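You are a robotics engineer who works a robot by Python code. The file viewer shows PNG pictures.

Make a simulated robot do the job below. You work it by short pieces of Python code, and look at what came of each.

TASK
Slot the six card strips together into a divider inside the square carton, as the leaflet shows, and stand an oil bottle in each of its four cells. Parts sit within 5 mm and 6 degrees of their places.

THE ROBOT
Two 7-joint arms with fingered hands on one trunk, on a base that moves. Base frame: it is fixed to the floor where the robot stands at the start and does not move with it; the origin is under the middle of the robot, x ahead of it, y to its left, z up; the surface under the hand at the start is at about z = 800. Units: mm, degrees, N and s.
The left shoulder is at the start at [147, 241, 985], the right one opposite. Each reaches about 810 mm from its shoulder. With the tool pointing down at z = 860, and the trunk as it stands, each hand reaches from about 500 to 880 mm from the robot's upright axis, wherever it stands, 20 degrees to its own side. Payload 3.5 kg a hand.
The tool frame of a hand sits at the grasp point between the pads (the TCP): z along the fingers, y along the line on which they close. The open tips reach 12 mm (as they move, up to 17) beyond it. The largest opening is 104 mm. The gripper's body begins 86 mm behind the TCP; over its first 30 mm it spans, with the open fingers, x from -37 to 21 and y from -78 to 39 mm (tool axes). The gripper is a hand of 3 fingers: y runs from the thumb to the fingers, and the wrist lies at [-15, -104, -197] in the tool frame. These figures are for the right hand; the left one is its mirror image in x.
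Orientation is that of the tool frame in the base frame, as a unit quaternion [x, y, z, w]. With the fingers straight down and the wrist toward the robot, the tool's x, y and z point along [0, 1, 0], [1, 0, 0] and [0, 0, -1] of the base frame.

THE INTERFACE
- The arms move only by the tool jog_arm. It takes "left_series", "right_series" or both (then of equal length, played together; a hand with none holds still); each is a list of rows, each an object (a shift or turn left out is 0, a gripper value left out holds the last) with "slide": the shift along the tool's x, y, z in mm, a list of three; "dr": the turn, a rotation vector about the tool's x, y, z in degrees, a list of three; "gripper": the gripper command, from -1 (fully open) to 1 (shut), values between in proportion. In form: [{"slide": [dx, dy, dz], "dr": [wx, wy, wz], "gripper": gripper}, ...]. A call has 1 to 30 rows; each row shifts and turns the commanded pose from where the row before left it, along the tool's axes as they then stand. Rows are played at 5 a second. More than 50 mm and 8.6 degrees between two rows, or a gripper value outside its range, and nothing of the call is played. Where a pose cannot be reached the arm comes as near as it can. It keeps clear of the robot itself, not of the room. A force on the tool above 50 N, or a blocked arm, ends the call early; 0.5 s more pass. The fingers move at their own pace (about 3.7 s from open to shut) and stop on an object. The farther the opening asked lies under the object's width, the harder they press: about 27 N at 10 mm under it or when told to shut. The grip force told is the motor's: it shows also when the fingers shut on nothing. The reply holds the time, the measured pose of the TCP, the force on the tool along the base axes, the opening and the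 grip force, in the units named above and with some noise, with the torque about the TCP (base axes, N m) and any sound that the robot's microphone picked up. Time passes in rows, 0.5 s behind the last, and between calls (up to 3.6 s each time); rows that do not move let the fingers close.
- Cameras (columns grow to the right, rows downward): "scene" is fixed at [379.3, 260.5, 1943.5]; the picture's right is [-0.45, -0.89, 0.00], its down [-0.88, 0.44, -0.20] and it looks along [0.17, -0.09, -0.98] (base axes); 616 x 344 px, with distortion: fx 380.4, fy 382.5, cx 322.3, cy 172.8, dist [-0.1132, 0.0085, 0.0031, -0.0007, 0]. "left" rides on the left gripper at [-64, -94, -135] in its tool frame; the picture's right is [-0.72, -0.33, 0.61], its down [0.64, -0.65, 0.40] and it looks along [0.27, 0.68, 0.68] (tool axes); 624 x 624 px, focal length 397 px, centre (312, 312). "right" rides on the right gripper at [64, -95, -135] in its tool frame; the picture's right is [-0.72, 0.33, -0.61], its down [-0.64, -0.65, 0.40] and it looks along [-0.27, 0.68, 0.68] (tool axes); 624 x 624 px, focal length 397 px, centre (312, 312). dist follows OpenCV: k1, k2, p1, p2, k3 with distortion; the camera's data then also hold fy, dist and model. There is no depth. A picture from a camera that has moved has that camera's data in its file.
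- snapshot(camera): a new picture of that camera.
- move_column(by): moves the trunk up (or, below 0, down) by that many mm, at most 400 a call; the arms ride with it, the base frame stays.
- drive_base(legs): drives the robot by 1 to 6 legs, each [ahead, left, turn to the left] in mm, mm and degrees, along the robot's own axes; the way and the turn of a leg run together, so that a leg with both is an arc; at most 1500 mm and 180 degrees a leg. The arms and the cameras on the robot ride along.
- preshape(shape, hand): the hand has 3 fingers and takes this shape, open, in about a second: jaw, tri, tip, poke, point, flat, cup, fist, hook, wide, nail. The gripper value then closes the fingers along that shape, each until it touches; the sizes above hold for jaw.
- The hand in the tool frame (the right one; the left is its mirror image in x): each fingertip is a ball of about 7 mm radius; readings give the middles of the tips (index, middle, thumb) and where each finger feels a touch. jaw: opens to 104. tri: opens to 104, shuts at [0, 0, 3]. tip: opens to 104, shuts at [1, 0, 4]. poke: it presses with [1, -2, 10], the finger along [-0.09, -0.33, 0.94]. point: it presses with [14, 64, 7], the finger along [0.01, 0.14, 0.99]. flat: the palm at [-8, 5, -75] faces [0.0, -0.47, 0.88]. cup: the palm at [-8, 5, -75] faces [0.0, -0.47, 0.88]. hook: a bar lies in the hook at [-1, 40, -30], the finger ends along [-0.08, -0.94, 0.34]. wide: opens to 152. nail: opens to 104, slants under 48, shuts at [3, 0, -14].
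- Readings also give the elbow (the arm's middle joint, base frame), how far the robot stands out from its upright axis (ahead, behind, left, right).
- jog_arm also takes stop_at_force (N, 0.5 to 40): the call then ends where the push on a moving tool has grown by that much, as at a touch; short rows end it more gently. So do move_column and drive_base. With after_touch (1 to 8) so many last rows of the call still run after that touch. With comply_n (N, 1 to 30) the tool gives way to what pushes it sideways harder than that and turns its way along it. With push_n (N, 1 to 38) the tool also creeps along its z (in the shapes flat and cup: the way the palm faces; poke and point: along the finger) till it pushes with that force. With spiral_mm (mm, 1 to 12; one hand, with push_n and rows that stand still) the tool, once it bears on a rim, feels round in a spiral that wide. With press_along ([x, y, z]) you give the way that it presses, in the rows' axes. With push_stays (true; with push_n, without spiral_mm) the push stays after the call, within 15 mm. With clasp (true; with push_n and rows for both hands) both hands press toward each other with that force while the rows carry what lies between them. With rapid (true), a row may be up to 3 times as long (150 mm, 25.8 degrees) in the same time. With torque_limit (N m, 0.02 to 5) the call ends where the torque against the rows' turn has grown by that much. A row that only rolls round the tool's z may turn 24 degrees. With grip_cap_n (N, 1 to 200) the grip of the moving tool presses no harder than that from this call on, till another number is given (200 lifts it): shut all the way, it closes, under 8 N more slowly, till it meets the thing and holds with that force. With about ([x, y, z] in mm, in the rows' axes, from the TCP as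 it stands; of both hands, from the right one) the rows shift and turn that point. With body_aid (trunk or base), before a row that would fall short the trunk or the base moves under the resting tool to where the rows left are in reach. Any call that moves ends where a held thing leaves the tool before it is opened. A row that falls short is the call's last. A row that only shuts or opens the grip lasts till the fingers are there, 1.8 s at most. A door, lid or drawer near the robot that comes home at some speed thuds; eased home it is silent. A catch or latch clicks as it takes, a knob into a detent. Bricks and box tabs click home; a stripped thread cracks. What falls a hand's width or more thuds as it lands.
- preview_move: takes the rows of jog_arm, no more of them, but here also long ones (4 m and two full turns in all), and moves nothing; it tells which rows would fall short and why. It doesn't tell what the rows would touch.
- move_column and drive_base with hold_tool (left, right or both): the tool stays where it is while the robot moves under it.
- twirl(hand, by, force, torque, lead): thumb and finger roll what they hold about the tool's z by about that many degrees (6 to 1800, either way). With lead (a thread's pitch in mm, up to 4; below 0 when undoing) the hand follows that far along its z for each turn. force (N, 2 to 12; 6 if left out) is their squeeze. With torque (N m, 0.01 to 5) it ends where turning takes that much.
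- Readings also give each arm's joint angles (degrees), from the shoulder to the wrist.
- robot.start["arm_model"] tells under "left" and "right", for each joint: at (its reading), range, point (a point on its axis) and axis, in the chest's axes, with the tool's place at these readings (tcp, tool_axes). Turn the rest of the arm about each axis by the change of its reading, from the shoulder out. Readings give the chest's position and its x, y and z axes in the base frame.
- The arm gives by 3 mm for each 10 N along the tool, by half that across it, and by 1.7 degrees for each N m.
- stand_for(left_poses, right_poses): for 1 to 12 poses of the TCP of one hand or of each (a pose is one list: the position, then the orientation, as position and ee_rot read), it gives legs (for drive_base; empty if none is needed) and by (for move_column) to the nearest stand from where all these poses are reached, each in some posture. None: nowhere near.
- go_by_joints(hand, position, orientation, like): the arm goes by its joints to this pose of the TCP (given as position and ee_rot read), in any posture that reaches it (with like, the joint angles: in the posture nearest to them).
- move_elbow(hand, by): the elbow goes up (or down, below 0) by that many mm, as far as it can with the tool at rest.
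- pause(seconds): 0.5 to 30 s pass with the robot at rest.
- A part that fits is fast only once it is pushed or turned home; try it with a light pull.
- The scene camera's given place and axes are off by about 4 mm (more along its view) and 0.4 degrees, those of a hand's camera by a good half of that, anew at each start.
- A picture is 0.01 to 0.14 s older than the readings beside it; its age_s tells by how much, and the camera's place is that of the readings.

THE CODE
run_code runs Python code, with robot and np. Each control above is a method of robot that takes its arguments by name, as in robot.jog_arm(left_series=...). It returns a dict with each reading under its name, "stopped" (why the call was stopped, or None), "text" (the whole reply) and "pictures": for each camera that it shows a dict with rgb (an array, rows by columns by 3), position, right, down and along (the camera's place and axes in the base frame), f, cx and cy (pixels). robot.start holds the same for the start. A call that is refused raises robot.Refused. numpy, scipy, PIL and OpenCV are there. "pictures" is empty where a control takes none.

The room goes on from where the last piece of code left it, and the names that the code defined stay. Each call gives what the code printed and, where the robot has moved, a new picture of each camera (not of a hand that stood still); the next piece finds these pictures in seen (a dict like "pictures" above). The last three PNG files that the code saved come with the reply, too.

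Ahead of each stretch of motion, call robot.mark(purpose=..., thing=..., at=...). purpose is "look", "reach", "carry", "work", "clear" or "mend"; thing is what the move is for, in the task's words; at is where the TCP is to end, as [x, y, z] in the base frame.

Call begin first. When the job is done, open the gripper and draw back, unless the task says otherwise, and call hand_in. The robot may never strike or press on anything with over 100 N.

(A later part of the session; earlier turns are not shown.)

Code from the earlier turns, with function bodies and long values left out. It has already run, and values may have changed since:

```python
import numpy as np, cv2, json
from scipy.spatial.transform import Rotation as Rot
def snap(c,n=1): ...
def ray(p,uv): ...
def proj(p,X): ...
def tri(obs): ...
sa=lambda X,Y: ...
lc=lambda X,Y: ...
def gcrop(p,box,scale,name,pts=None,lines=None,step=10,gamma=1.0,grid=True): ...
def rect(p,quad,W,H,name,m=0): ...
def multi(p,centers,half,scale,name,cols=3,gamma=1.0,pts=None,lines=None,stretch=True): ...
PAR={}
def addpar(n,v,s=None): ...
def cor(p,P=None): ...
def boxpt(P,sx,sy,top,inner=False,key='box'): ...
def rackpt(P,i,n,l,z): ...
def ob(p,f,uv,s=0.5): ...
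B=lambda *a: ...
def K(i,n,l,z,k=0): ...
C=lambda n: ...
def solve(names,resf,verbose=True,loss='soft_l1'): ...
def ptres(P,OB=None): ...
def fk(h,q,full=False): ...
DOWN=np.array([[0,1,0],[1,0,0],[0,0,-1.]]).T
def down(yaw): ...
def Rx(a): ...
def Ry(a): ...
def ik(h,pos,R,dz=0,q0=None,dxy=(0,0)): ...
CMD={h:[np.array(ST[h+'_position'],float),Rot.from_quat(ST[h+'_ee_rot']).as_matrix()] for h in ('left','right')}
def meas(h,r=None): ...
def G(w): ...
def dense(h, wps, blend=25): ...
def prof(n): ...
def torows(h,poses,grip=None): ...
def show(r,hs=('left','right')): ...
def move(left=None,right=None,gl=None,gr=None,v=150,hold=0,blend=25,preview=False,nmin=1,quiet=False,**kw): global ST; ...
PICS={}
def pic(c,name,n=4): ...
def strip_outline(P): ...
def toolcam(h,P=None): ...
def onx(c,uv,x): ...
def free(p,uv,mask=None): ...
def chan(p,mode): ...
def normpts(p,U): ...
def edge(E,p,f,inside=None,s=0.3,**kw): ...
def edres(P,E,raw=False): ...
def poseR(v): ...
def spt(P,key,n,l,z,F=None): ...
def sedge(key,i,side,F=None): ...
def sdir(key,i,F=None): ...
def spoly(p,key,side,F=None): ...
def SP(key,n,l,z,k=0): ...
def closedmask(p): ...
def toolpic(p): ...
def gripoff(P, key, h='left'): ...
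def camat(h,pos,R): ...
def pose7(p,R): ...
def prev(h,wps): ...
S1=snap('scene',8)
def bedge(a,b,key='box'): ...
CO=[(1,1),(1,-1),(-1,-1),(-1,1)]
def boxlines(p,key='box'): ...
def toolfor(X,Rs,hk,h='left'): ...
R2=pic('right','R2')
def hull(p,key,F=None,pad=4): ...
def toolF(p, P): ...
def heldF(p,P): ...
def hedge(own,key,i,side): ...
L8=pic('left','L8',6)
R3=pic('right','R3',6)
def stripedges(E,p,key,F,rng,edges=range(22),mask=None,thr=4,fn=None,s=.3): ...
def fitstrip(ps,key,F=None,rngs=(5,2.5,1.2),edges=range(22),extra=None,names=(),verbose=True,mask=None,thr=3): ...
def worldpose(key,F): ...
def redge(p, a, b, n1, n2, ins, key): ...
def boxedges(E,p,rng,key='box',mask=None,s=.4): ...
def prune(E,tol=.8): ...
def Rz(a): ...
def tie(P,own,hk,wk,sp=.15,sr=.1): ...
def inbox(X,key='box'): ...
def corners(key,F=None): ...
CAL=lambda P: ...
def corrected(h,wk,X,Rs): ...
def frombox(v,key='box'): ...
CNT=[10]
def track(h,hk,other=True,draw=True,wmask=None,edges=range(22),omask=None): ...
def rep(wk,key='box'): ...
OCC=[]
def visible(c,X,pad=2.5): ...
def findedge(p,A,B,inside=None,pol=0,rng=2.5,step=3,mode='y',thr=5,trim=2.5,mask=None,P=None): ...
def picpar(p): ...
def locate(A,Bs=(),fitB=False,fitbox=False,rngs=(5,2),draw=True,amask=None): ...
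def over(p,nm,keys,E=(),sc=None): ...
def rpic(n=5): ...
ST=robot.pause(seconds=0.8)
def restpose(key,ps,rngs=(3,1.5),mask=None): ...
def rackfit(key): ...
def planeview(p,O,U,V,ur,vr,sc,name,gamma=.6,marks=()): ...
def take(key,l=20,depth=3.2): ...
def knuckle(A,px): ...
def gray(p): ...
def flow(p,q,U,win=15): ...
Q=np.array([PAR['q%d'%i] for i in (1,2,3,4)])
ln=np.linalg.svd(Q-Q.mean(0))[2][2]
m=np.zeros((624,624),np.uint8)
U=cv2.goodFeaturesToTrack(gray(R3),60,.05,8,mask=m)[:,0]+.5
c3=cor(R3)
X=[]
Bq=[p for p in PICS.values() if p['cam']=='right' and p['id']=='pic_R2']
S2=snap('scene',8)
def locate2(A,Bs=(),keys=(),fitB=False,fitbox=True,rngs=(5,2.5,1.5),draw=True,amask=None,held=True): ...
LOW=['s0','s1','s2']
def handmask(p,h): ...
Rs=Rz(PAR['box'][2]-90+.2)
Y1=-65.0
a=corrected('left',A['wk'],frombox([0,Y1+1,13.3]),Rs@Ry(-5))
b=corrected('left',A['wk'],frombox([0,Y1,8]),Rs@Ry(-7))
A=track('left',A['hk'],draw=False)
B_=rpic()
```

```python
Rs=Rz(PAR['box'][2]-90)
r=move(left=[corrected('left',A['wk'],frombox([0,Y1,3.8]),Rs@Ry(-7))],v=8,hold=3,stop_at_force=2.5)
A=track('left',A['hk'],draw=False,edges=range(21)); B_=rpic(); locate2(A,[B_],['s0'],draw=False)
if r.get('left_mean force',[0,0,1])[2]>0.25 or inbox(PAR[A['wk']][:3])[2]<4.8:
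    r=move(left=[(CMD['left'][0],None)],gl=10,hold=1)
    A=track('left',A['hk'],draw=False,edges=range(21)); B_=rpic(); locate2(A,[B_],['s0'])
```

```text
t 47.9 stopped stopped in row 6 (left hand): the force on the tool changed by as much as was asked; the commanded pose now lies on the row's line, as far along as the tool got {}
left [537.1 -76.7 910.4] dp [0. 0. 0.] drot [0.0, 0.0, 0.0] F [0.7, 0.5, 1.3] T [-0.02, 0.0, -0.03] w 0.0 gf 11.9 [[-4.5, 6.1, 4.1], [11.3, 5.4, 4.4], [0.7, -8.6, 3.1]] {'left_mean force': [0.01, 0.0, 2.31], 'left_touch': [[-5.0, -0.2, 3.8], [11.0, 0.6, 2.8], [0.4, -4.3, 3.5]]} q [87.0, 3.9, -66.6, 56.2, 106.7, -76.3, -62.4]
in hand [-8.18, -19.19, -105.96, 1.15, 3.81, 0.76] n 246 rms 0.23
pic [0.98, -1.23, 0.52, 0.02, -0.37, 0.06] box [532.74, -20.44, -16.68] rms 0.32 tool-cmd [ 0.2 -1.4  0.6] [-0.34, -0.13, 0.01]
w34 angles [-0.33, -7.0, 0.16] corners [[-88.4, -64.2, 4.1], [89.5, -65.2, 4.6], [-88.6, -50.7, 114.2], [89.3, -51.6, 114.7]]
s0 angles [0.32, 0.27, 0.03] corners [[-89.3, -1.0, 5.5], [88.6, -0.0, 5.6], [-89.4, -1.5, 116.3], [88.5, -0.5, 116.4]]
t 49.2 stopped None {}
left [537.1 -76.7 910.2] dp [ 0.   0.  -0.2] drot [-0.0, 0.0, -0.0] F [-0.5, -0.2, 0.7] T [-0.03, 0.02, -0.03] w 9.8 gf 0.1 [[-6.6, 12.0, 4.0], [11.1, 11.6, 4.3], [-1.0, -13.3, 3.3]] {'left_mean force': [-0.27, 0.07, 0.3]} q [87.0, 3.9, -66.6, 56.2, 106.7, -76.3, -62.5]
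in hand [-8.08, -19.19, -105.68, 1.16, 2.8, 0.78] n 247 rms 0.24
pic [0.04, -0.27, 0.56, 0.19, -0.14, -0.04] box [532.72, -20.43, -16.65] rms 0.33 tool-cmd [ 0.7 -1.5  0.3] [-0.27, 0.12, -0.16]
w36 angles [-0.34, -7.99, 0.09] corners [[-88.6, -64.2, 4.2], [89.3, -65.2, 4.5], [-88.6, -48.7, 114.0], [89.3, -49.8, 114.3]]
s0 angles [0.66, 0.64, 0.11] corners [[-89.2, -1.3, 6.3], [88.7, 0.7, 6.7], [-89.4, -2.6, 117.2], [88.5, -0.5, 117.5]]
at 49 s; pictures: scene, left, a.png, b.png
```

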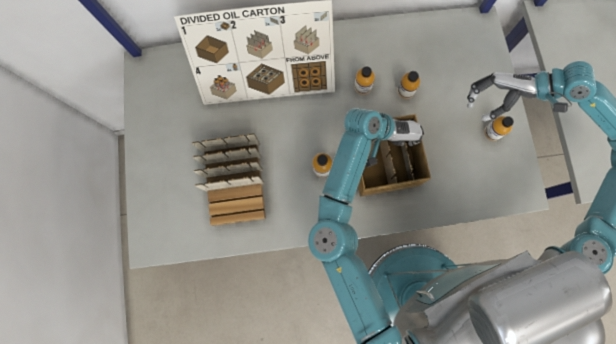

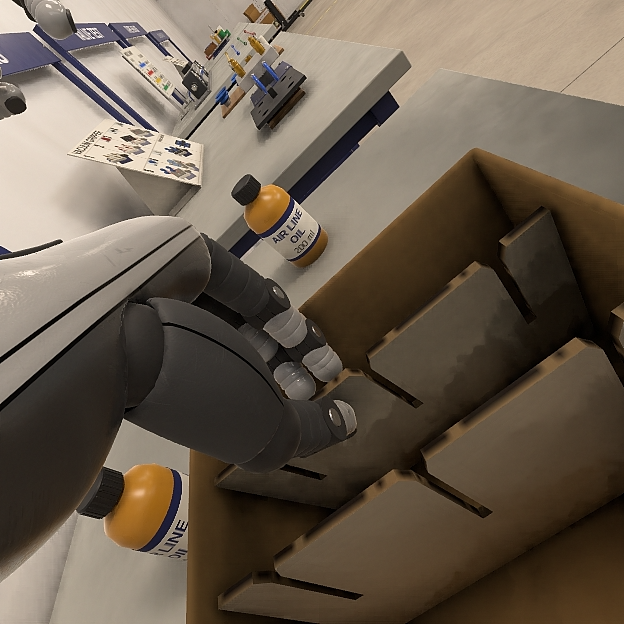

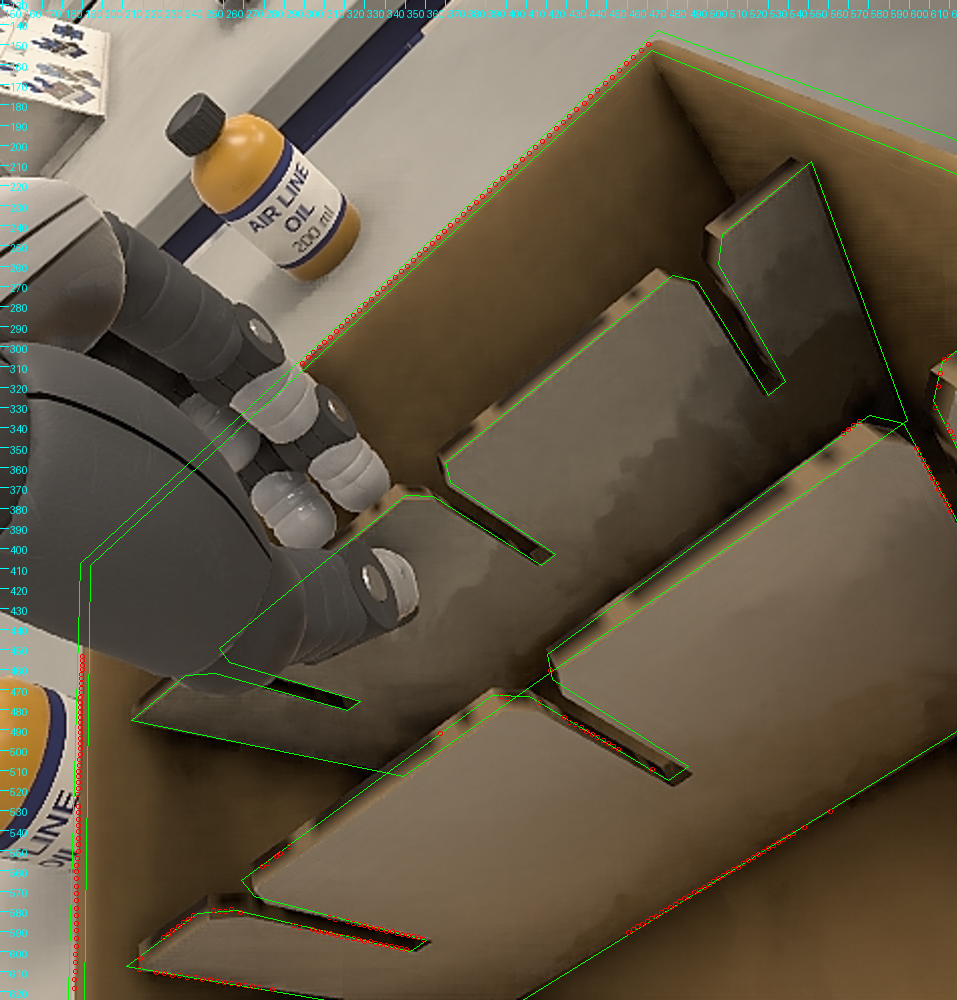

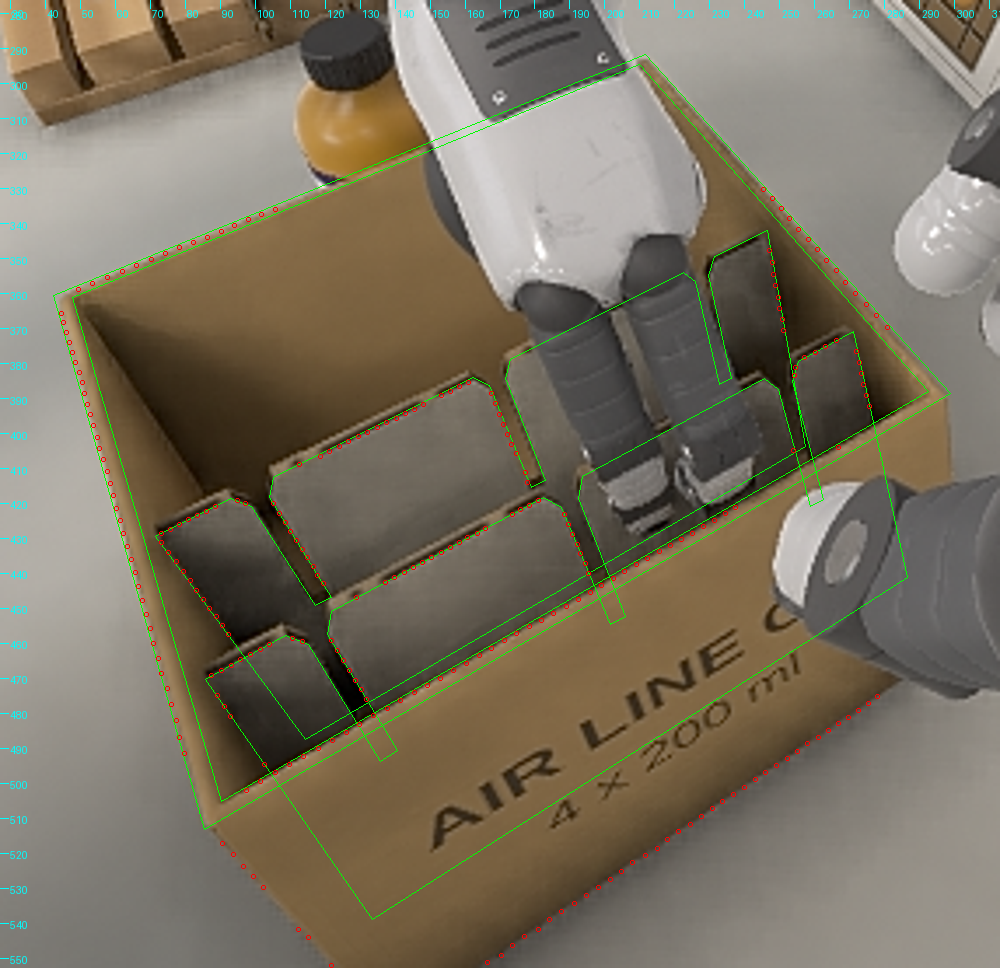

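```python
def locate3(A,Bs=(),keys=(),fitB=False,fitbox=True,draw=True,held=True,amask=None):
    import io,contextlib
    with contextlib.redirect_stdout(io.StringIO()): locate2(A,Bs,(),fitB,fitbox,(7,4,2),False,amask,held)
    locate2(A,Bs,keys,fitB,fitbox,(3,2,1.5),draw,amask,held)
def boxedges(E,p,rng,key='box',mask=None,s=.4):
    c=cor(p); R=Rz(PAR[key][2]); W,H,t=PAR['boxdim']; o=R.T@(c['position']-np.r_[PAR[key][:2],0]); Z=np.array([0,0,1.])
    nrm=[np.array([1,0,0.]),np.array([0,-1,0.]),np.array([-1,0,0.]),np.array([0,1,0.])]
    dist=[o@n-W/2 for n in nrm]; kw=dict(rng=rng,mask=mask,trim=6,s=s,step=4)
    for i in range(4):
        a,b=CO[i],CO[(i+1)%4]; n=R@nrm[i]
        if dist[i]<1.5: edge(E,p,redge(p,(*a,1,0),(*b,1,0),n,Z,-n,key),-n,pol=-1,mode='b',**kw)
        if dist[i]>10: edge(E,p,redge(p,(*a,0,0),(*b,0,0),n,-Z,Z,key),Z,pol=-1,mode='b',**{**kw,'s':s*1.5})
        if dist[i]>0: edge(E,p,redge(p,(*a,1,1),(*b,1,1),-n,Z,n,key),n,pol=1,mode='y',thr=4,**kw)
        j=(i+1)%4
        if dist[i]*dist[j]<0 and min(abs(dist[i]),abs(dist[j]))>15:
            ins=-(R@nrm[j]) if dist[i]>0 else -n
            edge(E,p,redge(p,(*b,0,0),(*b,1,0),n,R@nrm[j],ins,key),ins,pol=-1,mode='b',**kw)
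PAR['s0']=np.r_[frombox([-.3,0,4.2]),PAR['box'][2]-90,0,0]; PAR[A['id']]*=0
locate3(A,[B_],['s0'],draw=False)
def toolgoal(A,pt,X,R):
    # command that puts the tool point pt at X with the true orientation R
    h=A['cam']; o,Rt=toolF(A,PAR); dR=R@Rt.T
    return np.array(X)+dR@(CMD[h][0]-(o+Rt@np.array(pt))),dR@CMD[h][1]
th=np.array([0,-13.1,3.1]); o,Rt=toolF(A,PAR); tb=inbox(o+Rt@th); print('thumb',tb)
yb=np.interp(tb[0],*inbox(corners(A['wk']))[:2,:2].T); print(yb)
w1=toolgoal(A,th,frombox([tb[0],yb+18.5,104.6]),Rs@Ry(-22.5)@DOWN); w2=toolgoal(A,th,frombox([tb[0],yb+11.8,104.6]),Rs@Ry(-30)@DOWN)
print(w2[1][:,2]); move(left=[w1,w2],v=35,preview=True)
```

```text
pic [-0.05, -1.26, -0.02, -0.02, -0.03, -0.06] box [532.71, -20.51, -16.63] rms 0.29 tool-cmd [ 0.3 -0.9  0.7] [-0.06, 0.09, -0.07]
w36 angles [-0.27, -7.67, 0.01] corners [[-88.7, -63.7, 4.5], [89.2, -64.5, 4.5], [-88.7, -48.9, 114.4], [89.2, -49.7, 114.4]]
s0 angles [0.09, 0.14, 0.19] corners [[-89.2, -0.0, 4.1], [88.7, 0.3, 4.7], [-89.5, -0.3, 115.0], [88.4, -0.0, 115.6]]
thumb [ 21.1 -41.  104.4]
-64.1767061642112
[-0.1 -0.5 -0.9]
16 every row is in reach
left fingertips at the last pose, as now bent (base frame): [[525.0, -96.0, 916.0], [542.0, -101.0, 916.0], [538.0, -76.0, 905.0]]
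at 49 s; pictures: scene
```

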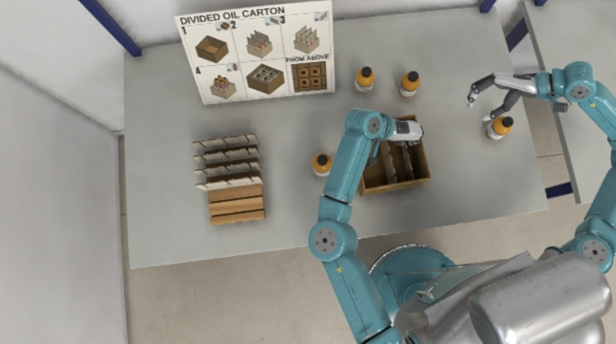

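```python
robot.mark(purpose='carry',thing='second card strip',at=w2[0].tolist())
addpar('s1',np.r_[PAR[A['wk']][:4],0,0],[20,20,20,5,5,5]); OCC.append('s1')
r=move(left=[w1,w2],v=35,hold=2)
def look(h,closed=False):
    CNT[0]+=1; p=pic(h,'A%d'%CNT[0],5); picpar(p)
    if closed: closedmask(p)
    return p
A=look('left'); B_=rpic(); locate3(A,[B_],['s0','s1'],held=False)
```

```text
t 52.9 stopped None {}
left [534.9 -85.8 914.3] dp [ 0.2 -0.3  0.1] drot [0.17, -0.0, -0.01] F [-0.2, 1.1, -0.2] T [0.01, -0.02, -0.02] w 9.9 gf 0.1 [[-6.6, 12.0, 4.0], [11.1, 11.6, 4.3], [-1.0, -13.3, 3.3]] {'left_mean force': [-0.06, 0.12, 0.07]} q [77.2, 6.5, -56.6, 56.9, 114.7, -72.7, -71.7]
pic [-0.19, -1.43, -0.28, -0.01, 0.05, -0.03] box [532.88, -20.45, -16.55] rms 0.26 tool-cmd [-0.2 -1.4  1.2] [0.07, -0.12, 0.05]
s0 angles [0.03, 0.46, 0.08] corners [[-89.5, 0.5, 4.1], [88.4, 0.6, 4.3], [-89.6, -0.4, 115.0], [88.3, -0.3, 115.2]]
s1 angles [-0.45, 1.26, 0.0] corners [[-89.0, -62.7, 4.5], [88.9, -64.1, 4.5], [-89.0, -65.1, 115.3], [88.9, -66.5, 115.4]]
at 53 s; pictures: scene, left, a.png, b.png
```

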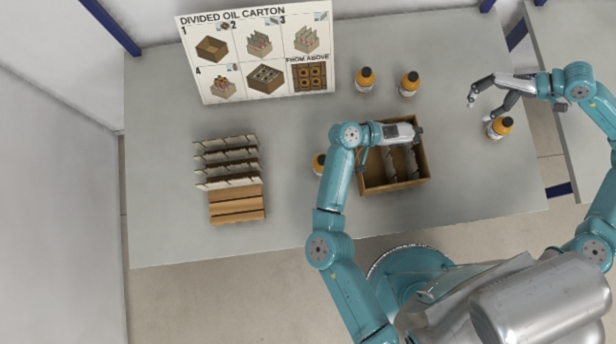

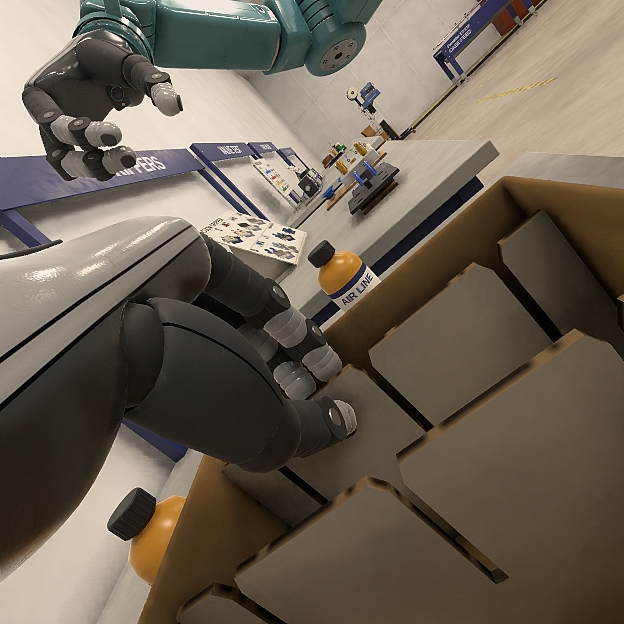

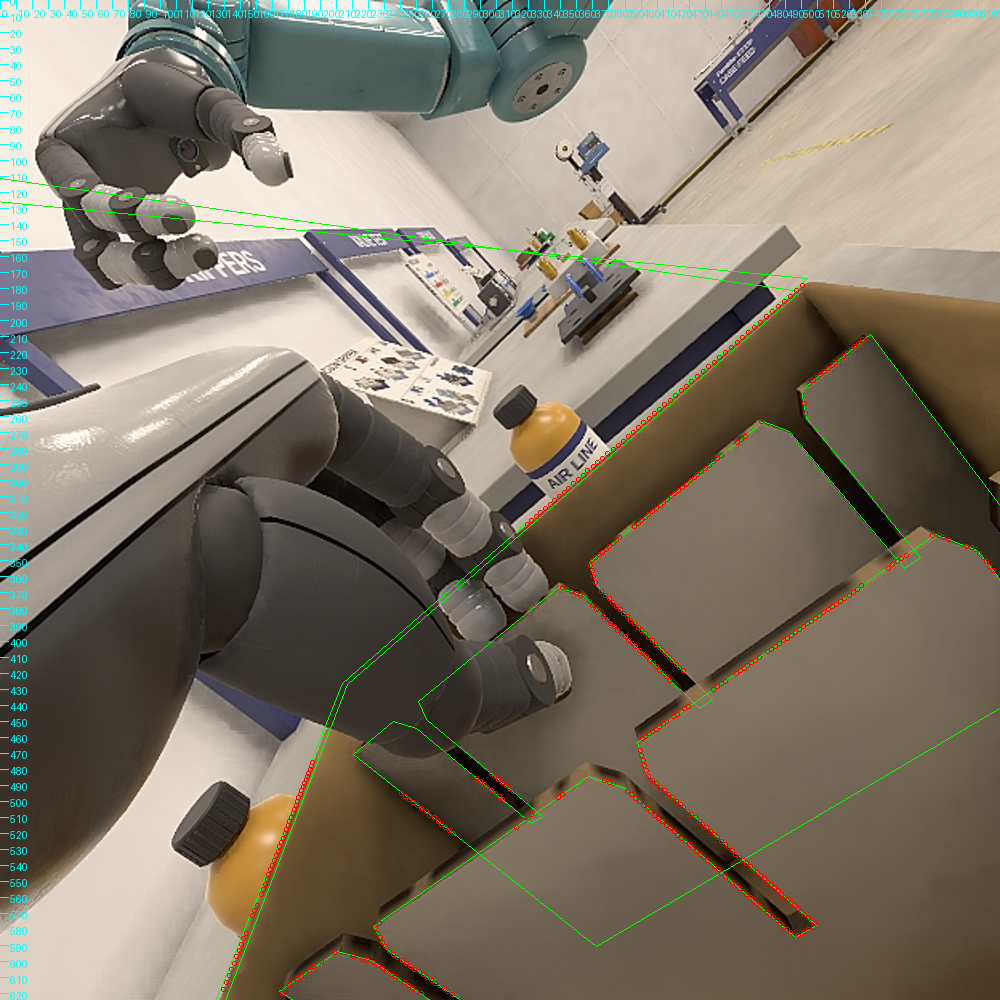

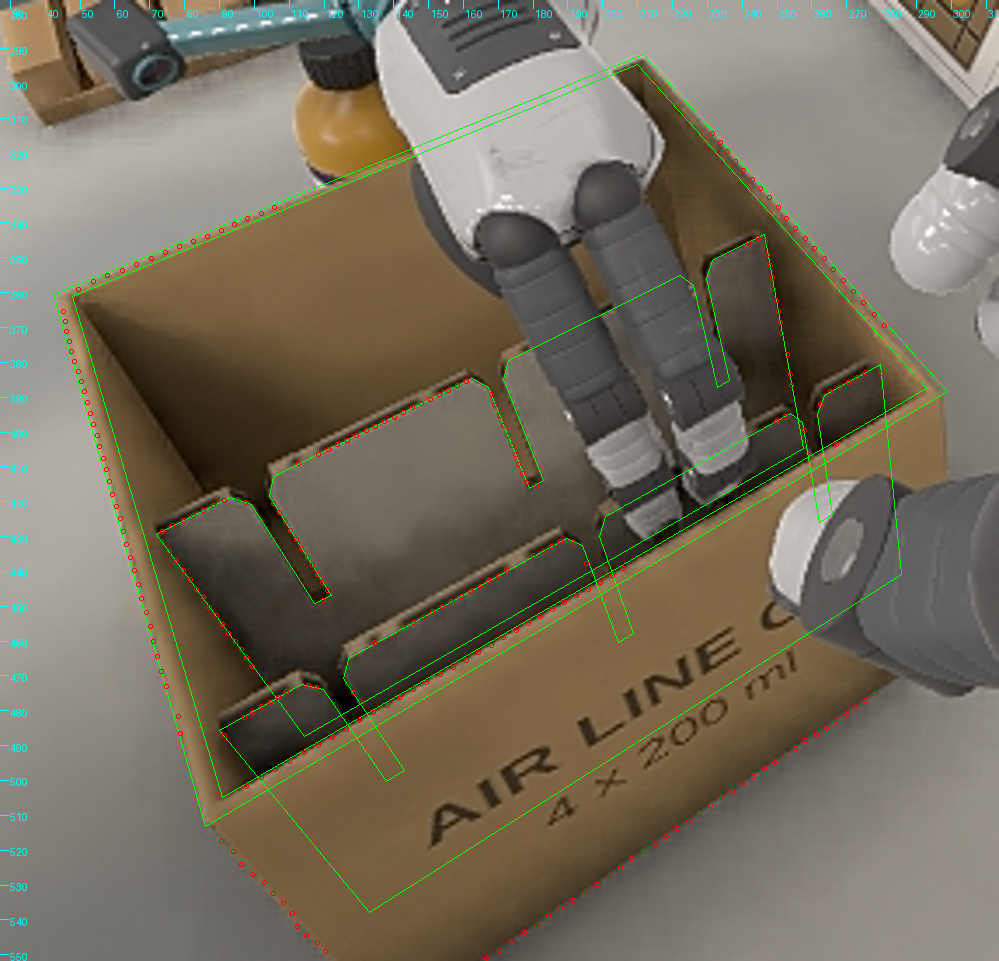

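```python
for i in range(2):
    ST=robot.pause(seconds=0.7)
    A=look('left'); B_=rpic(); locate3(A,[B_],['s0','s1'],held=False,draw=False)
o,Rt=toolF(A,PAR); print(inbox(o+np.array(ST['left_fingertips'])@Rt.T),ST.get('left_touch'))
gcrop(A,(250,310,400,450),7,'a.png',gamma=.6)
```

```text
pic [-0.3, -1.34, -0.37, 0.02, 0.16, -0.04] box [532.77, -20.46, -16.66] rms 0.24 tool-cmd [-0.2 -1.1  1. ] [0.15, -0.08, -0.03]
s0 angles [0.14, 0.47, 0.09] corners [[-89.4, 0.5, 4.0], [88.5, 0.9, 4.3], [-89.6, -0.5, 114.9], [88.3, -0.0, 115.2]]
s1 angles [-0.34, 0.73, 0.02] corners [[-88.8, -63.4, 4.4], [89.1, -64.4, 4.5], [-88.9, -64.8, 115.3], [89.0, -65.8, 115.4]]
pic [-0.26, -1.35, -0.35, 0.02, 0.14, -0.04] box [532.79, -20.44, -16.64] rms 0.24 tool-cmd [-0.2 -1.2  1. ] [0.14, -0.1, -0.03]
s0 angles [0.11, 0.44, 0.09] corners [[-89.4, 0.4, 4.0], [88.5, 0.8, 4.3], [-89.6, -0.4, 114.9], [88.3, -0.1, 115.2]]
s1 angles [-0.35, 0.68, 0.01] corners [[-88.9, -63.5, 4.4], [89.0, -64.6, 4.5], [-88.9, -64.8, 115.3], [89.0, -65.9, 115.4]]
[[ 14.1 -75.3 116.4]
 [ 31.8 -75.1 116. ]
 [ 19.6 -53.  104.5]] None
at 54 s; pictures: scene, a.png
```

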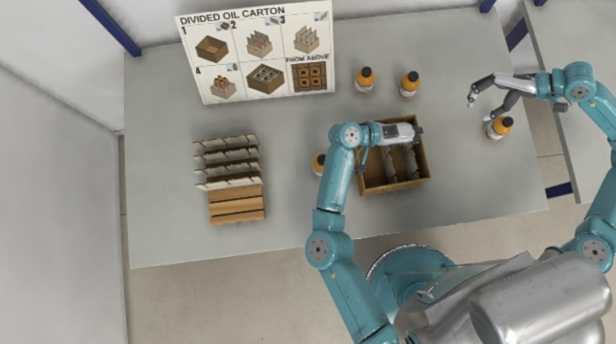

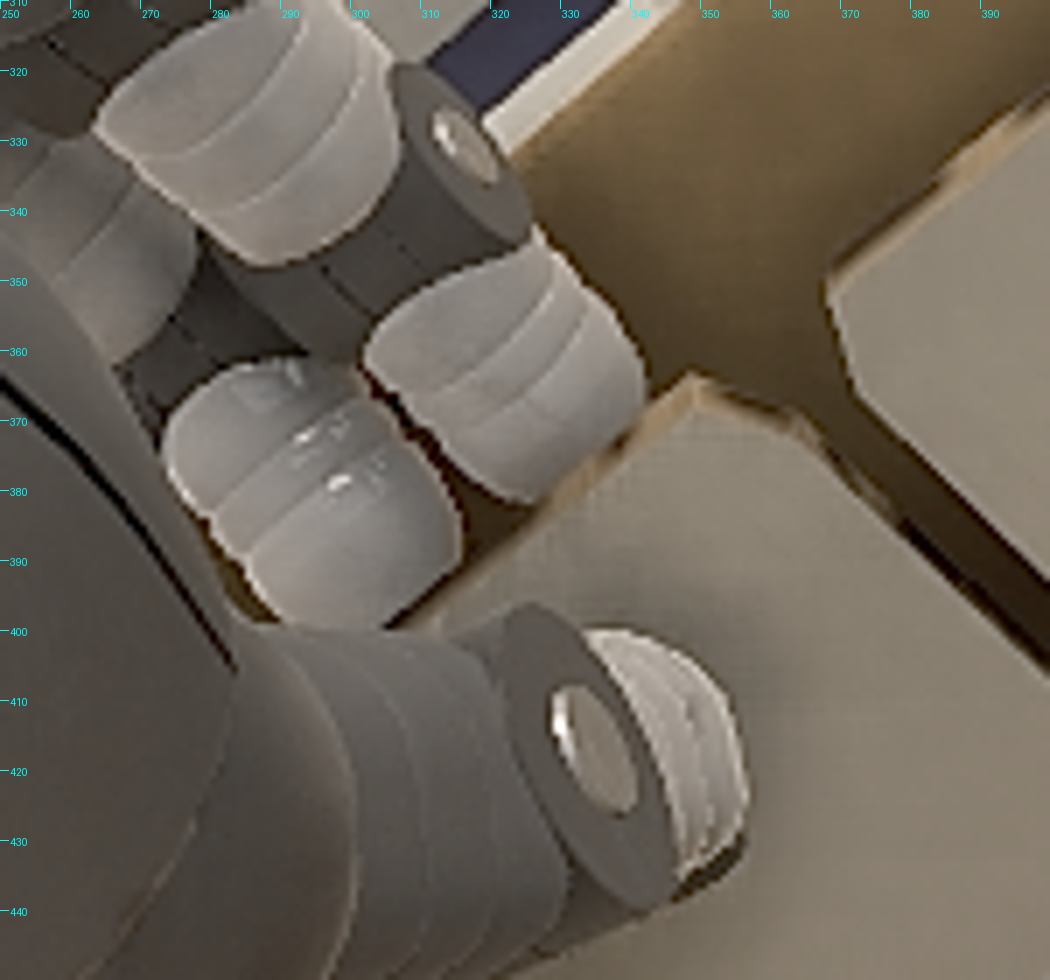

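```python
Atilt=A
p0=CMD['left'][0]; inw=Rz(PAR['box'][2])@np.array([0,1.,0])
robot.mark(purpose='clear',thing='second card strip',at=(p0+[0,0,26]).tolist())
r=move(left=[(p0+[0,0,7],None),(p0+[0,0,26]+1.5*inw,None)],v=35,blend=3,quiet=True)
B_=rpic(); E=restpose('s1',[B_],mask=handmask(B_,'left'))
for i in range(2,6): addpar('r%d'%i,np.r_[PAR['r1'][:3]+Rz(PAR['r1'][3])@[40.1*(i-1)-.7,0,0],PAR['r1'][3],0,0],[20,20,20,3,1.0,.1])
g=spt(PAR,'r2',1,20,PAR['sd'][1]-3.5); Rg=down(PAR['r2'][3])
robot.mark(purpose='reach',thing='third card strip',at=g.tolist())
r=move(left=[(CMD['left'][0]+[3,15,50],None),(g+[-3,-25,62],Rg),(g+[0,0,35],Rg)],gl=18,v=220,blend=40)
B_=rpic(); E=restpose('s0',[B_])+restpose('s1',[B_]); over(B_,'a.png',['s0','s1'],E)
Kp=rackfit('r2')
multi(Atilt,[(160,85),(100,130),(85,160)],30,7,'c.png',gamma=.6)
```

```text
s1 angles [-0.34, 0.97, 0.04] corners [[-88.8, -62.5, 3.8], [89.1, -63.6, 4.0], [-88.9, -64.4, 114.7], [89.0, -65.4, 114.8]]
t 60.2 stopped None {}
left [672.7 436.2 955.9] dp [-0.4 -1.3  0.6] drot [-0.13, 0.19, -0.11] F [0.3, -0.5, -0.4] T [0.01, 0.04, -0.01] w 17.6 gf 0.1 [[-6.1, 15.7, 3.6], [11.1, 16.1, 4.5], [-0.1, -16.8, 3.4]] {} q [93.7, 49.8, -63.3, 52.2, 85.9, -68.1, -21.2]
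s0 angles [0.01, 0.12, -0.03] corners [[-89.7, 0.6, 3.4], [88.2, 0.6, 3.3], [-89.7, 0.3, 114.3], [88.2, 0.4, 114.2]]
s1 angles [-0.79, -0.41, 0.59] corners [[-88.0, -64.0, 2.2], [89.8, -66.4, 4.0], [-89.1, -63.2, 113.1], [88.7, -65.6, 114.9]]
r2 [664.22, 419.98, 812.38, -19.05, -0.23, 0.07] +- [0.09, 0.08, 0.15, 0.03, 0.07, 0.05]
rms 0.16322203468263796 221
reported cam - commanded [ 0.8 -0.9  0.8]
at 60 s; pictures: scene, left, a.png, b.png, c.png
```

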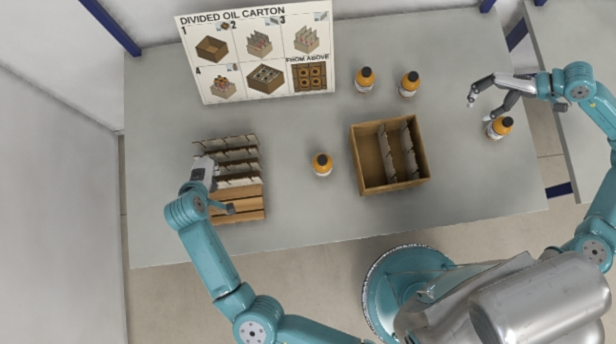

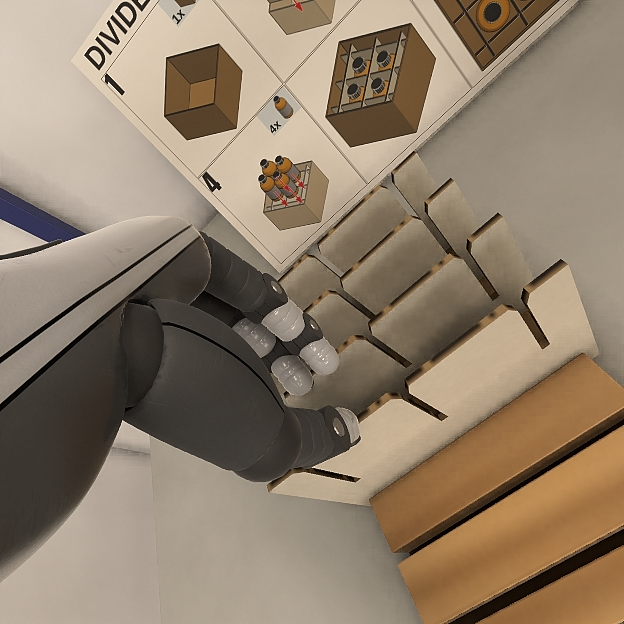

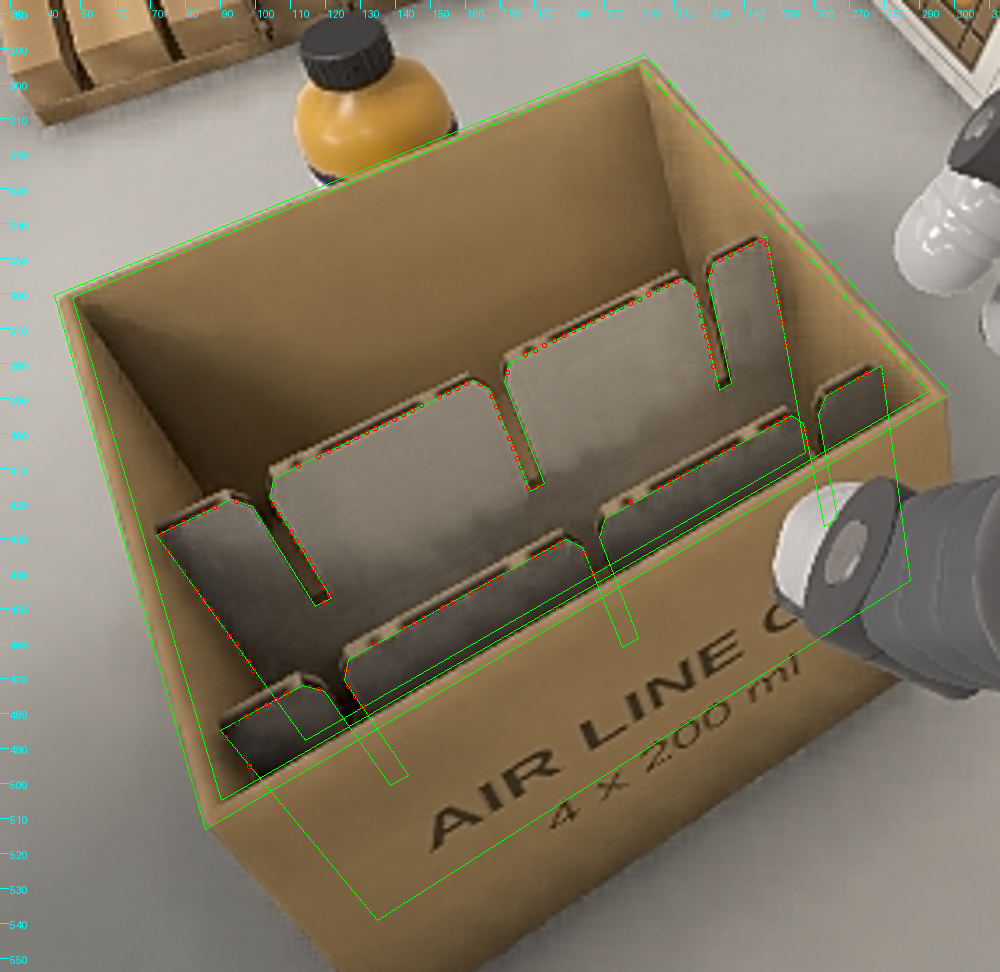

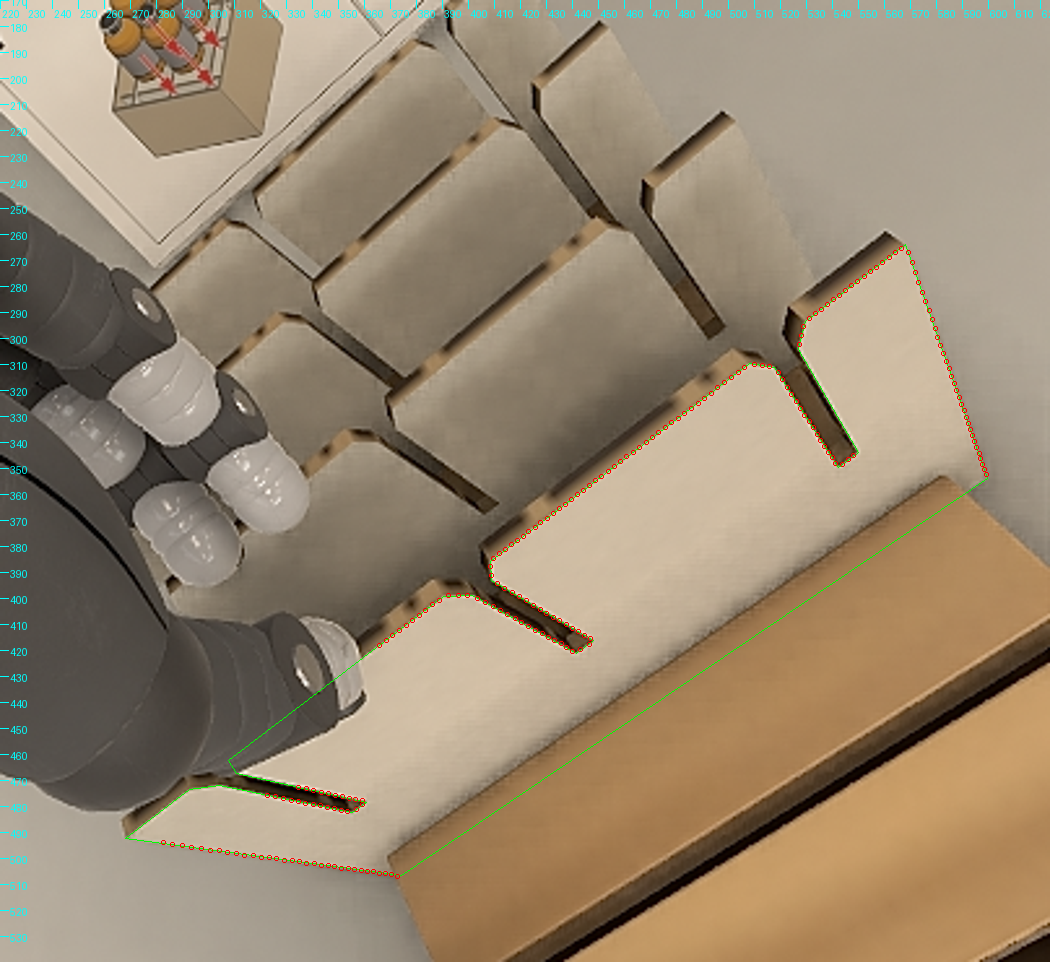

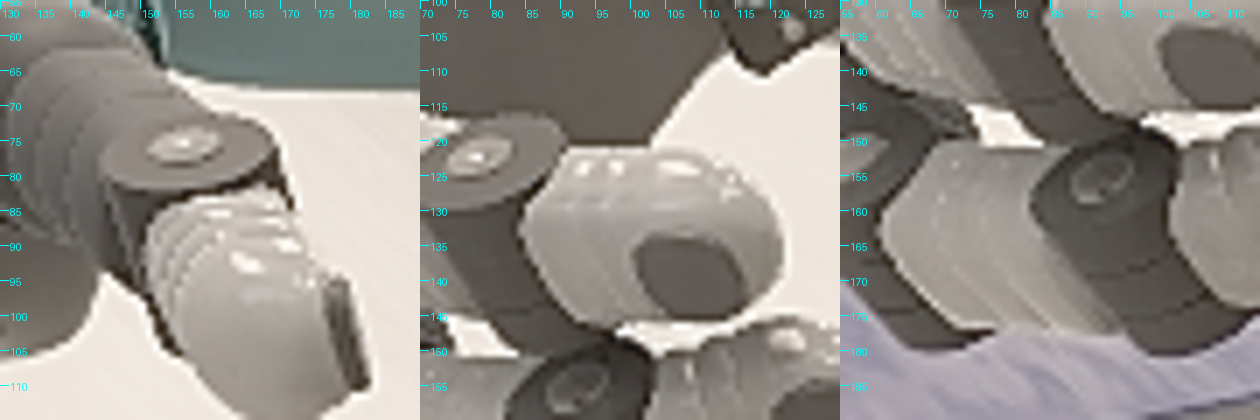

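```python
PAR['s0']=np.r_[frombox([-.4,0,4.2]),PAR['box'][2]-90+.1,0,0]; PAR['s1']=np.r_[frombox([0,-65.2,4.2]),PAR['box'][2]-90-.35,0,0]
o,R=toolF(R3,PAR)
u=proj(cor(L8),o+R@[6,-34,-19.5])[0]; X,e=tri([(cor(L8),u),(cor(Atilt),(156.3,75.8))]); print('thumb cap',R.T@(X-o),e)
u=proj(cor(L8),o+R@[6,29,-16])[0]; X,e=tri([(cor(L8),u),(cor(Atilt),(78.5,122.5))]); print('index dip',R.T@(X-o),e)
tc=toolcam('left'); print([onx(tc,(334.5,416.5),x) for x in (-8,-9,-10)],onx(toolcam('right'),(267.7,433.5),9))
take('r2',depth=3.0)
Y2=65.3
tgt=toolfor(frombox([0,Y2,138]),Rs@Ry(-2),'h26')
robot.mark(purpose='carry',thing='third card strip',at=(tgt[0]-[0,0,134]).tolist())
p0=CMD['left'][0]
r=move(left=[(p0+[0,0,45],None),(p0+[-15,5,140],None),(tgt[0]+[5,40,12],tgt[1]),tgt],v=190,blend=20)
A=track('left','h26',draw=False); B_=rpic(); locate3(A,[B_],fitbox=False)
```

```text
thumb cap [ 10.4 -31.4 -16.9] [0.065724297645574, 0.06572429764552865]
index dip [ 15.8  32.3 -10.4] [0.00362968950155113, 0.003629689501953465]
[array([ -8. , -24.1, -18.3]), array([ -9. , -25.4, -20.4]), array([-10. , -26.6, -22.5])] [  9.  -31.2 -15.9]
t 62.7 stopped None {}
left [672.3 437.6 918.5] dp [ 0.9 -0.9 -1.8] drot [0.03, 0.16, -0.33] F [0.0, 0.5, -0.8] T [-0.04, -0.03, 0.07] w 0.0 gf 11.9 [[-4.9, 2.7, 4.4], [11.1, 4.1, 1.3], [0.4, -11.3, 2.9]] {'left_mean force': [0.11, 0.03, 0.19], 'left_touch': [[-4.6, -0.5, 3.8], [10.8, -0.8, 2.6], [0.1, -5.4, 3.1]]} q [89.1, 50.4, -62.7, 53.2, 86.1, -64.2, -22.0]
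t 67.7 stopped None {}
left [ 570.3   37.3 1043.6] dp [-1.2 -0.8 -2.1] drot [0.28, 0.06, 0.01] F [0.3, -0.2, -0.3] T [0.02, -0.01, 0.01] w 0.0 gf 11.3 [[-5.6, 1.5, 3.7], [10.4, 5.1, 3.1], [0.4, -11.3, 2.9]] {'left_touch': [[-6.3, -1.9, 4.0], [10.4, -0.6, 2.1], [-0.7, -5.4, 2.4]]} q [101.4, 10.8, -58.1, 49.8, 108.5, -97.3, -62.3]
in hand [-8.94, -21.74, -102.34, -0.49, 2.87, -1.14] n 46 rms 0.26
pic [3.0, -0.29, -2.54, 0.04, -0.71, 0.27] box [532.79, -20.44, -16.64] rms 0.41 tool-cmd [-1.2  1.9  0.4] [-0.24, -0.45, 0.16]
w47 angles [-8.27, -2.84, 0.26] corners [[-89.5, 80.6, 138.0], [86.5, 55.1, 138.8], [-89.2, 86.2, 248.8], [86.8, 60.6, 249.6]]
at 68 s; pictures: scene, left, a.png, b.png
```

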